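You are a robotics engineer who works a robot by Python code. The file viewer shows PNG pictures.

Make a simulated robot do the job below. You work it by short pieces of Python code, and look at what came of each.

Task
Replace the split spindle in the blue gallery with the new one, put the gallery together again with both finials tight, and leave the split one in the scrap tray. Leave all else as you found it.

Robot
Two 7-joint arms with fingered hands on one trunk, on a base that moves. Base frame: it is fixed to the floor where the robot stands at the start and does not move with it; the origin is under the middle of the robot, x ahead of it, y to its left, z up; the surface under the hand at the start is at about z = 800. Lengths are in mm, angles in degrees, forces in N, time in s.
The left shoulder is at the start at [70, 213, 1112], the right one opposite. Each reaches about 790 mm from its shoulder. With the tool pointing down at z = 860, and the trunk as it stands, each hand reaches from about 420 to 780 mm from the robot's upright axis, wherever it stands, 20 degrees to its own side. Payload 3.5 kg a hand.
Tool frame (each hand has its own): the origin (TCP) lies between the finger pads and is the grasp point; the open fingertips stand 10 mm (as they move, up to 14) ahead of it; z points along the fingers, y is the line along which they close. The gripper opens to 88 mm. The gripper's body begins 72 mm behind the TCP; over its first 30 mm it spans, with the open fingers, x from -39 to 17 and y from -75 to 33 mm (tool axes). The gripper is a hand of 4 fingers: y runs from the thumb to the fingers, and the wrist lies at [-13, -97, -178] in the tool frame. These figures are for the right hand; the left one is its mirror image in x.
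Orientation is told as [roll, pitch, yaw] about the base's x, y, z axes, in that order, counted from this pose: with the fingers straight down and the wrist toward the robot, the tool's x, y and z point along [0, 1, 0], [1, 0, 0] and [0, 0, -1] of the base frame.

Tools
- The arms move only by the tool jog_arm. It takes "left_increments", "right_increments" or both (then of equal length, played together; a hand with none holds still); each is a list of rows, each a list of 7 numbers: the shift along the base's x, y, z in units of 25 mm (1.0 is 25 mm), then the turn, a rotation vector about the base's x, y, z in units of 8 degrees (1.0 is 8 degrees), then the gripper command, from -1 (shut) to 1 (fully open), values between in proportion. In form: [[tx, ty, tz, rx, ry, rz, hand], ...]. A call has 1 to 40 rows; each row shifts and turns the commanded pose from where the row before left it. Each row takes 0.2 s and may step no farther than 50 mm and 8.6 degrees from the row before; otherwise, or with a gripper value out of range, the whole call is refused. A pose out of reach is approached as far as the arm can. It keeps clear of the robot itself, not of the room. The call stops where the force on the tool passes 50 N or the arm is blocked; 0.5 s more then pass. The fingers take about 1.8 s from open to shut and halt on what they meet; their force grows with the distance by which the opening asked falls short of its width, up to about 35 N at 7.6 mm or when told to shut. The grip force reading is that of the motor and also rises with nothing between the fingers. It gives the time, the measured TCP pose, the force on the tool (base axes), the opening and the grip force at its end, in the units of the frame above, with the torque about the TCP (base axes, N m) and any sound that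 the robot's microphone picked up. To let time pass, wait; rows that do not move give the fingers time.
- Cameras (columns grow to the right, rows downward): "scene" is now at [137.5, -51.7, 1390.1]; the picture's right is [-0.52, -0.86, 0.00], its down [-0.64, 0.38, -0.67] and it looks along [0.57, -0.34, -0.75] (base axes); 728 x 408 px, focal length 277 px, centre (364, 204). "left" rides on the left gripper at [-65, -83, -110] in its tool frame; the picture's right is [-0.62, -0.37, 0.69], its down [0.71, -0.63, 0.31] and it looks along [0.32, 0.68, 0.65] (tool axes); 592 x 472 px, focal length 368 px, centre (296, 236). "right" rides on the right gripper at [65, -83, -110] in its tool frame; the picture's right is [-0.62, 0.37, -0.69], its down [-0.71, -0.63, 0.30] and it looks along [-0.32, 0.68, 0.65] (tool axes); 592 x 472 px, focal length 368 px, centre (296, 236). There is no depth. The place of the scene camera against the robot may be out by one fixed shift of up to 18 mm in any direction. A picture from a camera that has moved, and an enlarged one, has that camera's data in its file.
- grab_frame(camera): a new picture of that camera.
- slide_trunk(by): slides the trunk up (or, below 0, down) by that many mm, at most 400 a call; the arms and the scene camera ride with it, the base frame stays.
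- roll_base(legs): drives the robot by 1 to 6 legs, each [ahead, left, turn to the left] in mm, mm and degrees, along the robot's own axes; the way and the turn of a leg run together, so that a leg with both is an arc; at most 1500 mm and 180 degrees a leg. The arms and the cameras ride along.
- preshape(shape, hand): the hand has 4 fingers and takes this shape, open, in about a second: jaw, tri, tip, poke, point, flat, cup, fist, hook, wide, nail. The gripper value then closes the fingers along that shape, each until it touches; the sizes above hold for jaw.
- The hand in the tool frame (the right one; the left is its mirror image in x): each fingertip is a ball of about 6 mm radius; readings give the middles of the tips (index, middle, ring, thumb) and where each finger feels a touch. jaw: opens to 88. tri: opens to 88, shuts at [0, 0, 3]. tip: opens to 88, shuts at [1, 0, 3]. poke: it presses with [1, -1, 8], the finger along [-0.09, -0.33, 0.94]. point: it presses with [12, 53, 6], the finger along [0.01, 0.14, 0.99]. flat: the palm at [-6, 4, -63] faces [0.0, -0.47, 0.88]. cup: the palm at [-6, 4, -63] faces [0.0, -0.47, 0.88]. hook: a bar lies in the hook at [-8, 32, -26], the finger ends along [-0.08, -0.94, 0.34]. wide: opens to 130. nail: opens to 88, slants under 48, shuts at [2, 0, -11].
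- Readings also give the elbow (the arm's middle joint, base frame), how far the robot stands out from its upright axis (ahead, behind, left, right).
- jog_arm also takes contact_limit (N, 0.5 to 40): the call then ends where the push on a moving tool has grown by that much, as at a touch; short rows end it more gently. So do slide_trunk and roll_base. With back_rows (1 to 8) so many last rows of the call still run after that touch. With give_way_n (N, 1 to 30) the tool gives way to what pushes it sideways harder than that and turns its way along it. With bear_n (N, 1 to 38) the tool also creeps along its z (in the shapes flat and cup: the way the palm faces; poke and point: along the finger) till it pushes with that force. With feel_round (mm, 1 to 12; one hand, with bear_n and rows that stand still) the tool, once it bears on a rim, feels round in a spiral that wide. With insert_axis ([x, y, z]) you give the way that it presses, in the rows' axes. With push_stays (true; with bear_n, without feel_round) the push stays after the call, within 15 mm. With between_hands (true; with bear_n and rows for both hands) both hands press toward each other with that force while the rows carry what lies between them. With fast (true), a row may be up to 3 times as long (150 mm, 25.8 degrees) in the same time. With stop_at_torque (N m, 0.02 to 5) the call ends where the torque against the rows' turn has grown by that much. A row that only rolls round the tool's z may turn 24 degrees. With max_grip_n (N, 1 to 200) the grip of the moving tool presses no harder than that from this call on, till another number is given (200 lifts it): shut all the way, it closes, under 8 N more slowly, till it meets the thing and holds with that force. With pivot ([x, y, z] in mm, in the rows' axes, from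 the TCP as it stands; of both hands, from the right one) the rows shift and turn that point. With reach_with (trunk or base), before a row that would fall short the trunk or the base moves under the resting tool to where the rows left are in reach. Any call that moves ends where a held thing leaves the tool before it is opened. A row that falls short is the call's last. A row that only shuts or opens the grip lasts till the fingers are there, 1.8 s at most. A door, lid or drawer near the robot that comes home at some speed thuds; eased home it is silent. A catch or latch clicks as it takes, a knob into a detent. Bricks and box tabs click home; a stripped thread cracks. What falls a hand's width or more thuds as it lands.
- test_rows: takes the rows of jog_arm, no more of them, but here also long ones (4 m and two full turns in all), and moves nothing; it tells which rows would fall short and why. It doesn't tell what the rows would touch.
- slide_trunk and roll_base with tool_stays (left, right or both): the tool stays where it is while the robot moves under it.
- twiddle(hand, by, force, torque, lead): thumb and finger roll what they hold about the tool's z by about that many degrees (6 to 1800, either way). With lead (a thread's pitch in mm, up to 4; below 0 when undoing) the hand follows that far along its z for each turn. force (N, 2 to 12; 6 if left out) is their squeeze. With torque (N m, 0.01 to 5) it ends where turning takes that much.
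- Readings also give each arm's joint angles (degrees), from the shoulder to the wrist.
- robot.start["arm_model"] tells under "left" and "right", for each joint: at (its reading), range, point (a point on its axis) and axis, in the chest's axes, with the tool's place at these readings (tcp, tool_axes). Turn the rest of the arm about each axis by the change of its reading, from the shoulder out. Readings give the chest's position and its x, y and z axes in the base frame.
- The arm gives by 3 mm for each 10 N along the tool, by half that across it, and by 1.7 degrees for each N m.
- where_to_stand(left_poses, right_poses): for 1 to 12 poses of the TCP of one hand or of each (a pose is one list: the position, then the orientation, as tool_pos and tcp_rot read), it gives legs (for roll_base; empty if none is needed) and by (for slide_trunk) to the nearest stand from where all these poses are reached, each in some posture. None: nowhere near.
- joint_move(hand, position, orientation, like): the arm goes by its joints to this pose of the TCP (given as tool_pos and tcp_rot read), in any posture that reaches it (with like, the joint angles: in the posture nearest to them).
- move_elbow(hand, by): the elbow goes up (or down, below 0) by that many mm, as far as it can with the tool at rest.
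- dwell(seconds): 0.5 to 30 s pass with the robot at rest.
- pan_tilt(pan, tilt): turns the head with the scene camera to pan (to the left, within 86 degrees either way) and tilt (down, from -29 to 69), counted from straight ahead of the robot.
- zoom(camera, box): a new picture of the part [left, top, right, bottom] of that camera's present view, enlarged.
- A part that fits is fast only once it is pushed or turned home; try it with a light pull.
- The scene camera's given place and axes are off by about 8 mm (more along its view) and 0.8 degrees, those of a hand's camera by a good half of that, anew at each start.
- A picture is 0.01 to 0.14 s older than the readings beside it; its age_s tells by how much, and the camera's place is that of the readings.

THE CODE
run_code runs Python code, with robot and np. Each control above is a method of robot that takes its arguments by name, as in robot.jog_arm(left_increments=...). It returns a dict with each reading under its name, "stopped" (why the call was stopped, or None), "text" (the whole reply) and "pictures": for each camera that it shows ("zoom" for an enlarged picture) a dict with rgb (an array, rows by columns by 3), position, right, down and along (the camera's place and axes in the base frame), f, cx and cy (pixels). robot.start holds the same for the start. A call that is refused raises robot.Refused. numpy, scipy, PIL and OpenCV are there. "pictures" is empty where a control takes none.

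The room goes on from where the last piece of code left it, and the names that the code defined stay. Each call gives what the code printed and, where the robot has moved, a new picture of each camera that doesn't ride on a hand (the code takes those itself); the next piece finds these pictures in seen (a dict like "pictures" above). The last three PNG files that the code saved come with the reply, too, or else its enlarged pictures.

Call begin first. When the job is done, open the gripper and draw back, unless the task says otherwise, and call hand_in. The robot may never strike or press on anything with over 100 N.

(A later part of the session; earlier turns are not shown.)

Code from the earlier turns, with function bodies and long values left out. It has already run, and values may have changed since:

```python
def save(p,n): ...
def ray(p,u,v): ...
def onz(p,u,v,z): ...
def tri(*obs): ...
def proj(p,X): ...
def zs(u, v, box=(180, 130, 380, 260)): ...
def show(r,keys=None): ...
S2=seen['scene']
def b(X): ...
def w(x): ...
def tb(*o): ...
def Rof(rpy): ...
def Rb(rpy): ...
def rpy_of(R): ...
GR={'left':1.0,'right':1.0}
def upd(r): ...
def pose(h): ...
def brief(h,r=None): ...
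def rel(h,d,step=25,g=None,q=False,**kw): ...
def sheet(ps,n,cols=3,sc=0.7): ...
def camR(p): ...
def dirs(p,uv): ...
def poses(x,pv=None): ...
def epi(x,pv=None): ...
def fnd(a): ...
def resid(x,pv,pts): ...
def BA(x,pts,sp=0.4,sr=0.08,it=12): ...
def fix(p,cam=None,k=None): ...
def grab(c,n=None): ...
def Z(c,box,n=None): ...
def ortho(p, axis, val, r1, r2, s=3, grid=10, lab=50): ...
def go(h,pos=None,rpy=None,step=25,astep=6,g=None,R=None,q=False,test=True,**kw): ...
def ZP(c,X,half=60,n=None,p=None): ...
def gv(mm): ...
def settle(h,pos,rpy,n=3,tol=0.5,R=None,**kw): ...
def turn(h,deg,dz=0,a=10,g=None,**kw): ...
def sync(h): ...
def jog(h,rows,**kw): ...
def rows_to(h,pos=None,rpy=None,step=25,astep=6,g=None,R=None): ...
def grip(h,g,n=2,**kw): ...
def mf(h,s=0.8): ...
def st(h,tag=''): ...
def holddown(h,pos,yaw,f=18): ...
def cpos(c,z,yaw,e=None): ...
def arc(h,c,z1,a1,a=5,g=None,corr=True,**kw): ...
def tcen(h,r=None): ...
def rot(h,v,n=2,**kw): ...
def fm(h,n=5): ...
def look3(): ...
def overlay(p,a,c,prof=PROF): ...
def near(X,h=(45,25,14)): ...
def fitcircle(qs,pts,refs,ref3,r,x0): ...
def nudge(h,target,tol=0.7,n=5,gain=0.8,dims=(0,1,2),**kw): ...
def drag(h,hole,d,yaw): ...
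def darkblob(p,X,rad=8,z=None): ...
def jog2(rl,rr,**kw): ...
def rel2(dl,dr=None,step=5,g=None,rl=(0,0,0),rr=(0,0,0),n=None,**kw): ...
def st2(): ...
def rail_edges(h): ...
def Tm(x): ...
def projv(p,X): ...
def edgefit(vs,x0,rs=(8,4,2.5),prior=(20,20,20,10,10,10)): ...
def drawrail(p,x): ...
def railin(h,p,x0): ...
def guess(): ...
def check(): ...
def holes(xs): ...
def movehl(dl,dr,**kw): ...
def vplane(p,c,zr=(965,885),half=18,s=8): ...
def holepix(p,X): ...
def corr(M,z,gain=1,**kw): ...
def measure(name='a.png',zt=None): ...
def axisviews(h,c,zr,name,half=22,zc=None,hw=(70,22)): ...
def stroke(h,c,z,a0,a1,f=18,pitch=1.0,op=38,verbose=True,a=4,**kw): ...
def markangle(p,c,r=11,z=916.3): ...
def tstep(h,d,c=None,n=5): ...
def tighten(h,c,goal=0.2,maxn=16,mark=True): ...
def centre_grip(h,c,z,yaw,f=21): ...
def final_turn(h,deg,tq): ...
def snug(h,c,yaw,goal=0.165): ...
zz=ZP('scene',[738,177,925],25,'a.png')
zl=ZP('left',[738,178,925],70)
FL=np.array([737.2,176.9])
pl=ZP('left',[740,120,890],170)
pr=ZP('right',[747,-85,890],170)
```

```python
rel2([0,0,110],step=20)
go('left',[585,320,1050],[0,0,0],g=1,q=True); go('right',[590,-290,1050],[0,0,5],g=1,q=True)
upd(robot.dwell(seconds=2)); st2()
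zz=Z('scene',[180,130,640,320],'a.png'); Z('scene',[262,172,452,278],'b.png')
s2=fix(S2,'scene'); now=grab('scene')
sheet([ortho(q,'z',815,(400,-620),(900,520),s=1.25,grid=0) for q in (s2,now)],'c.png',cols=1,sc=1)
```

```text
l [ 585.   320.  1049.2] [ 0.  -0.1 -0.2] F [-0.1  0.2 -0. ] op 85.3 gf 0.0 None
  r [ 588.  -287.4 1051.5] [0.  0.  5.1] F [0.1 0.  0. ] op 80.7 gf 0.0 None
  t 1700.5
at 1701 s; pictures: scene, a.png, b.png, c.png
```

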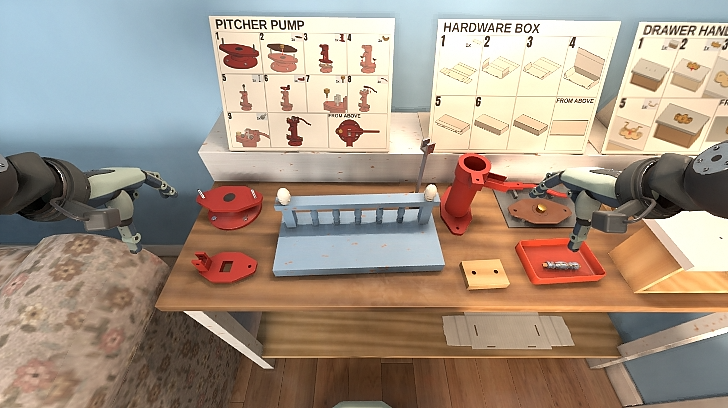

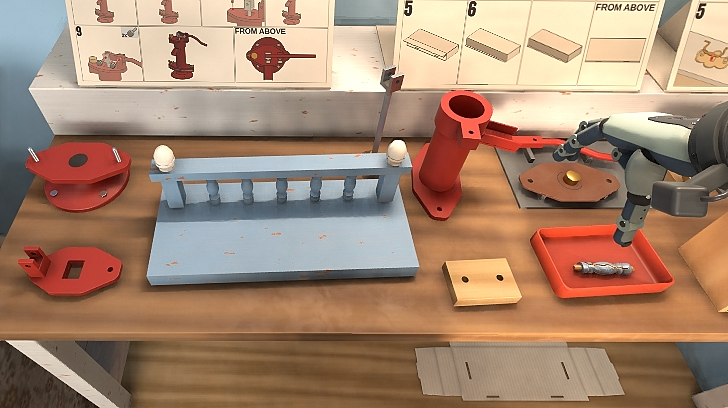

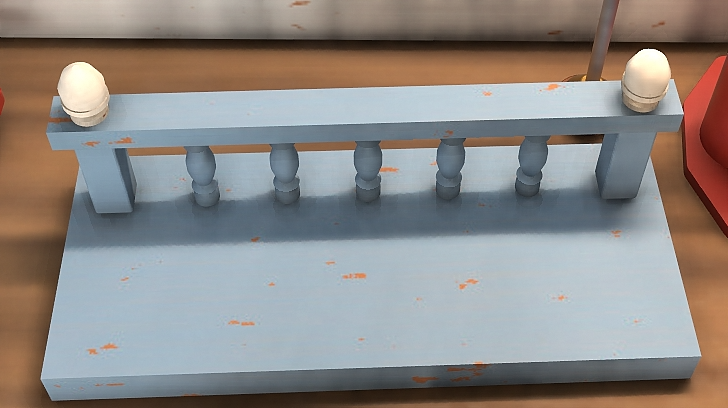

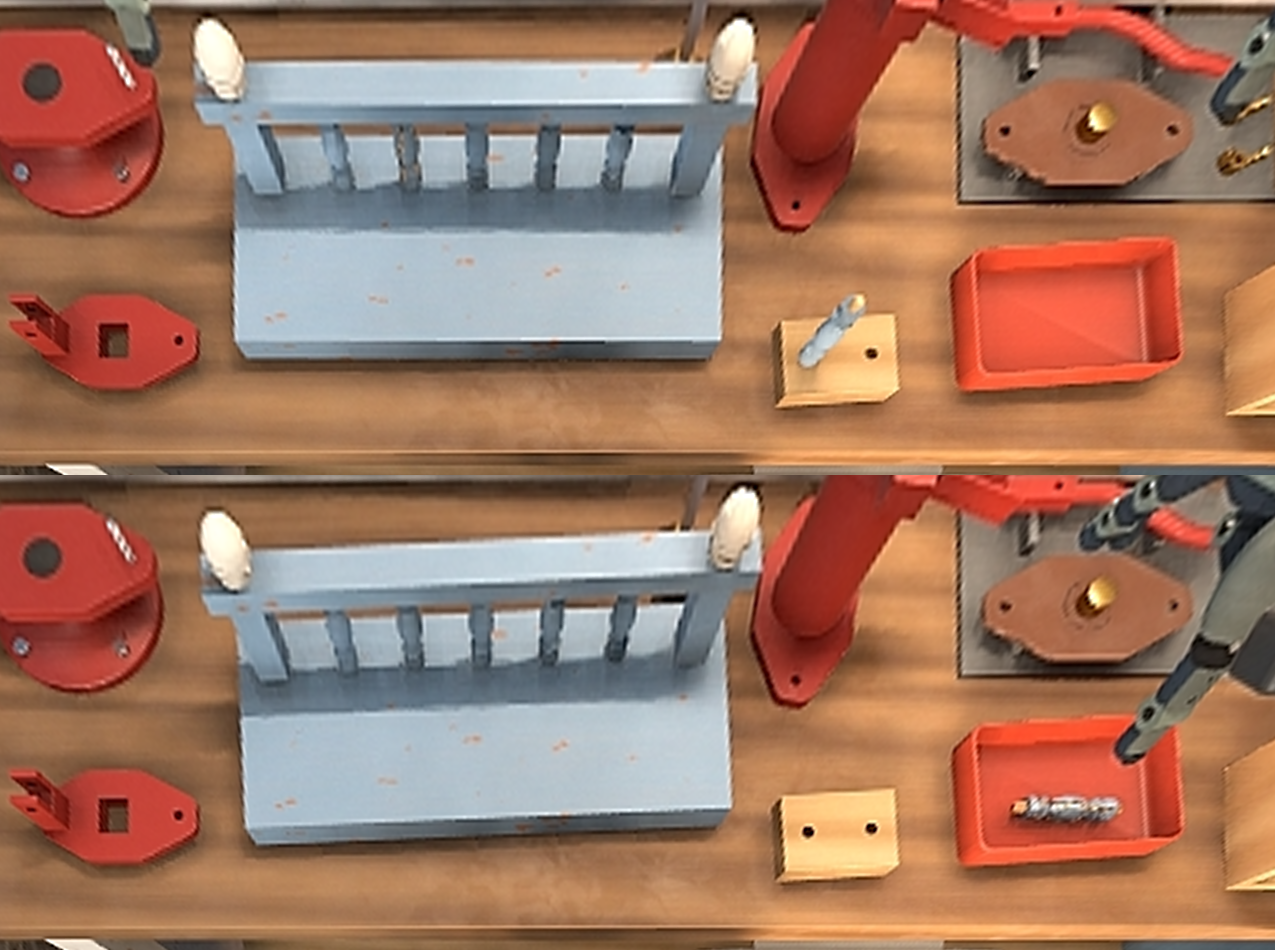

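Request:
hand_in()

```text
Handed in.
```

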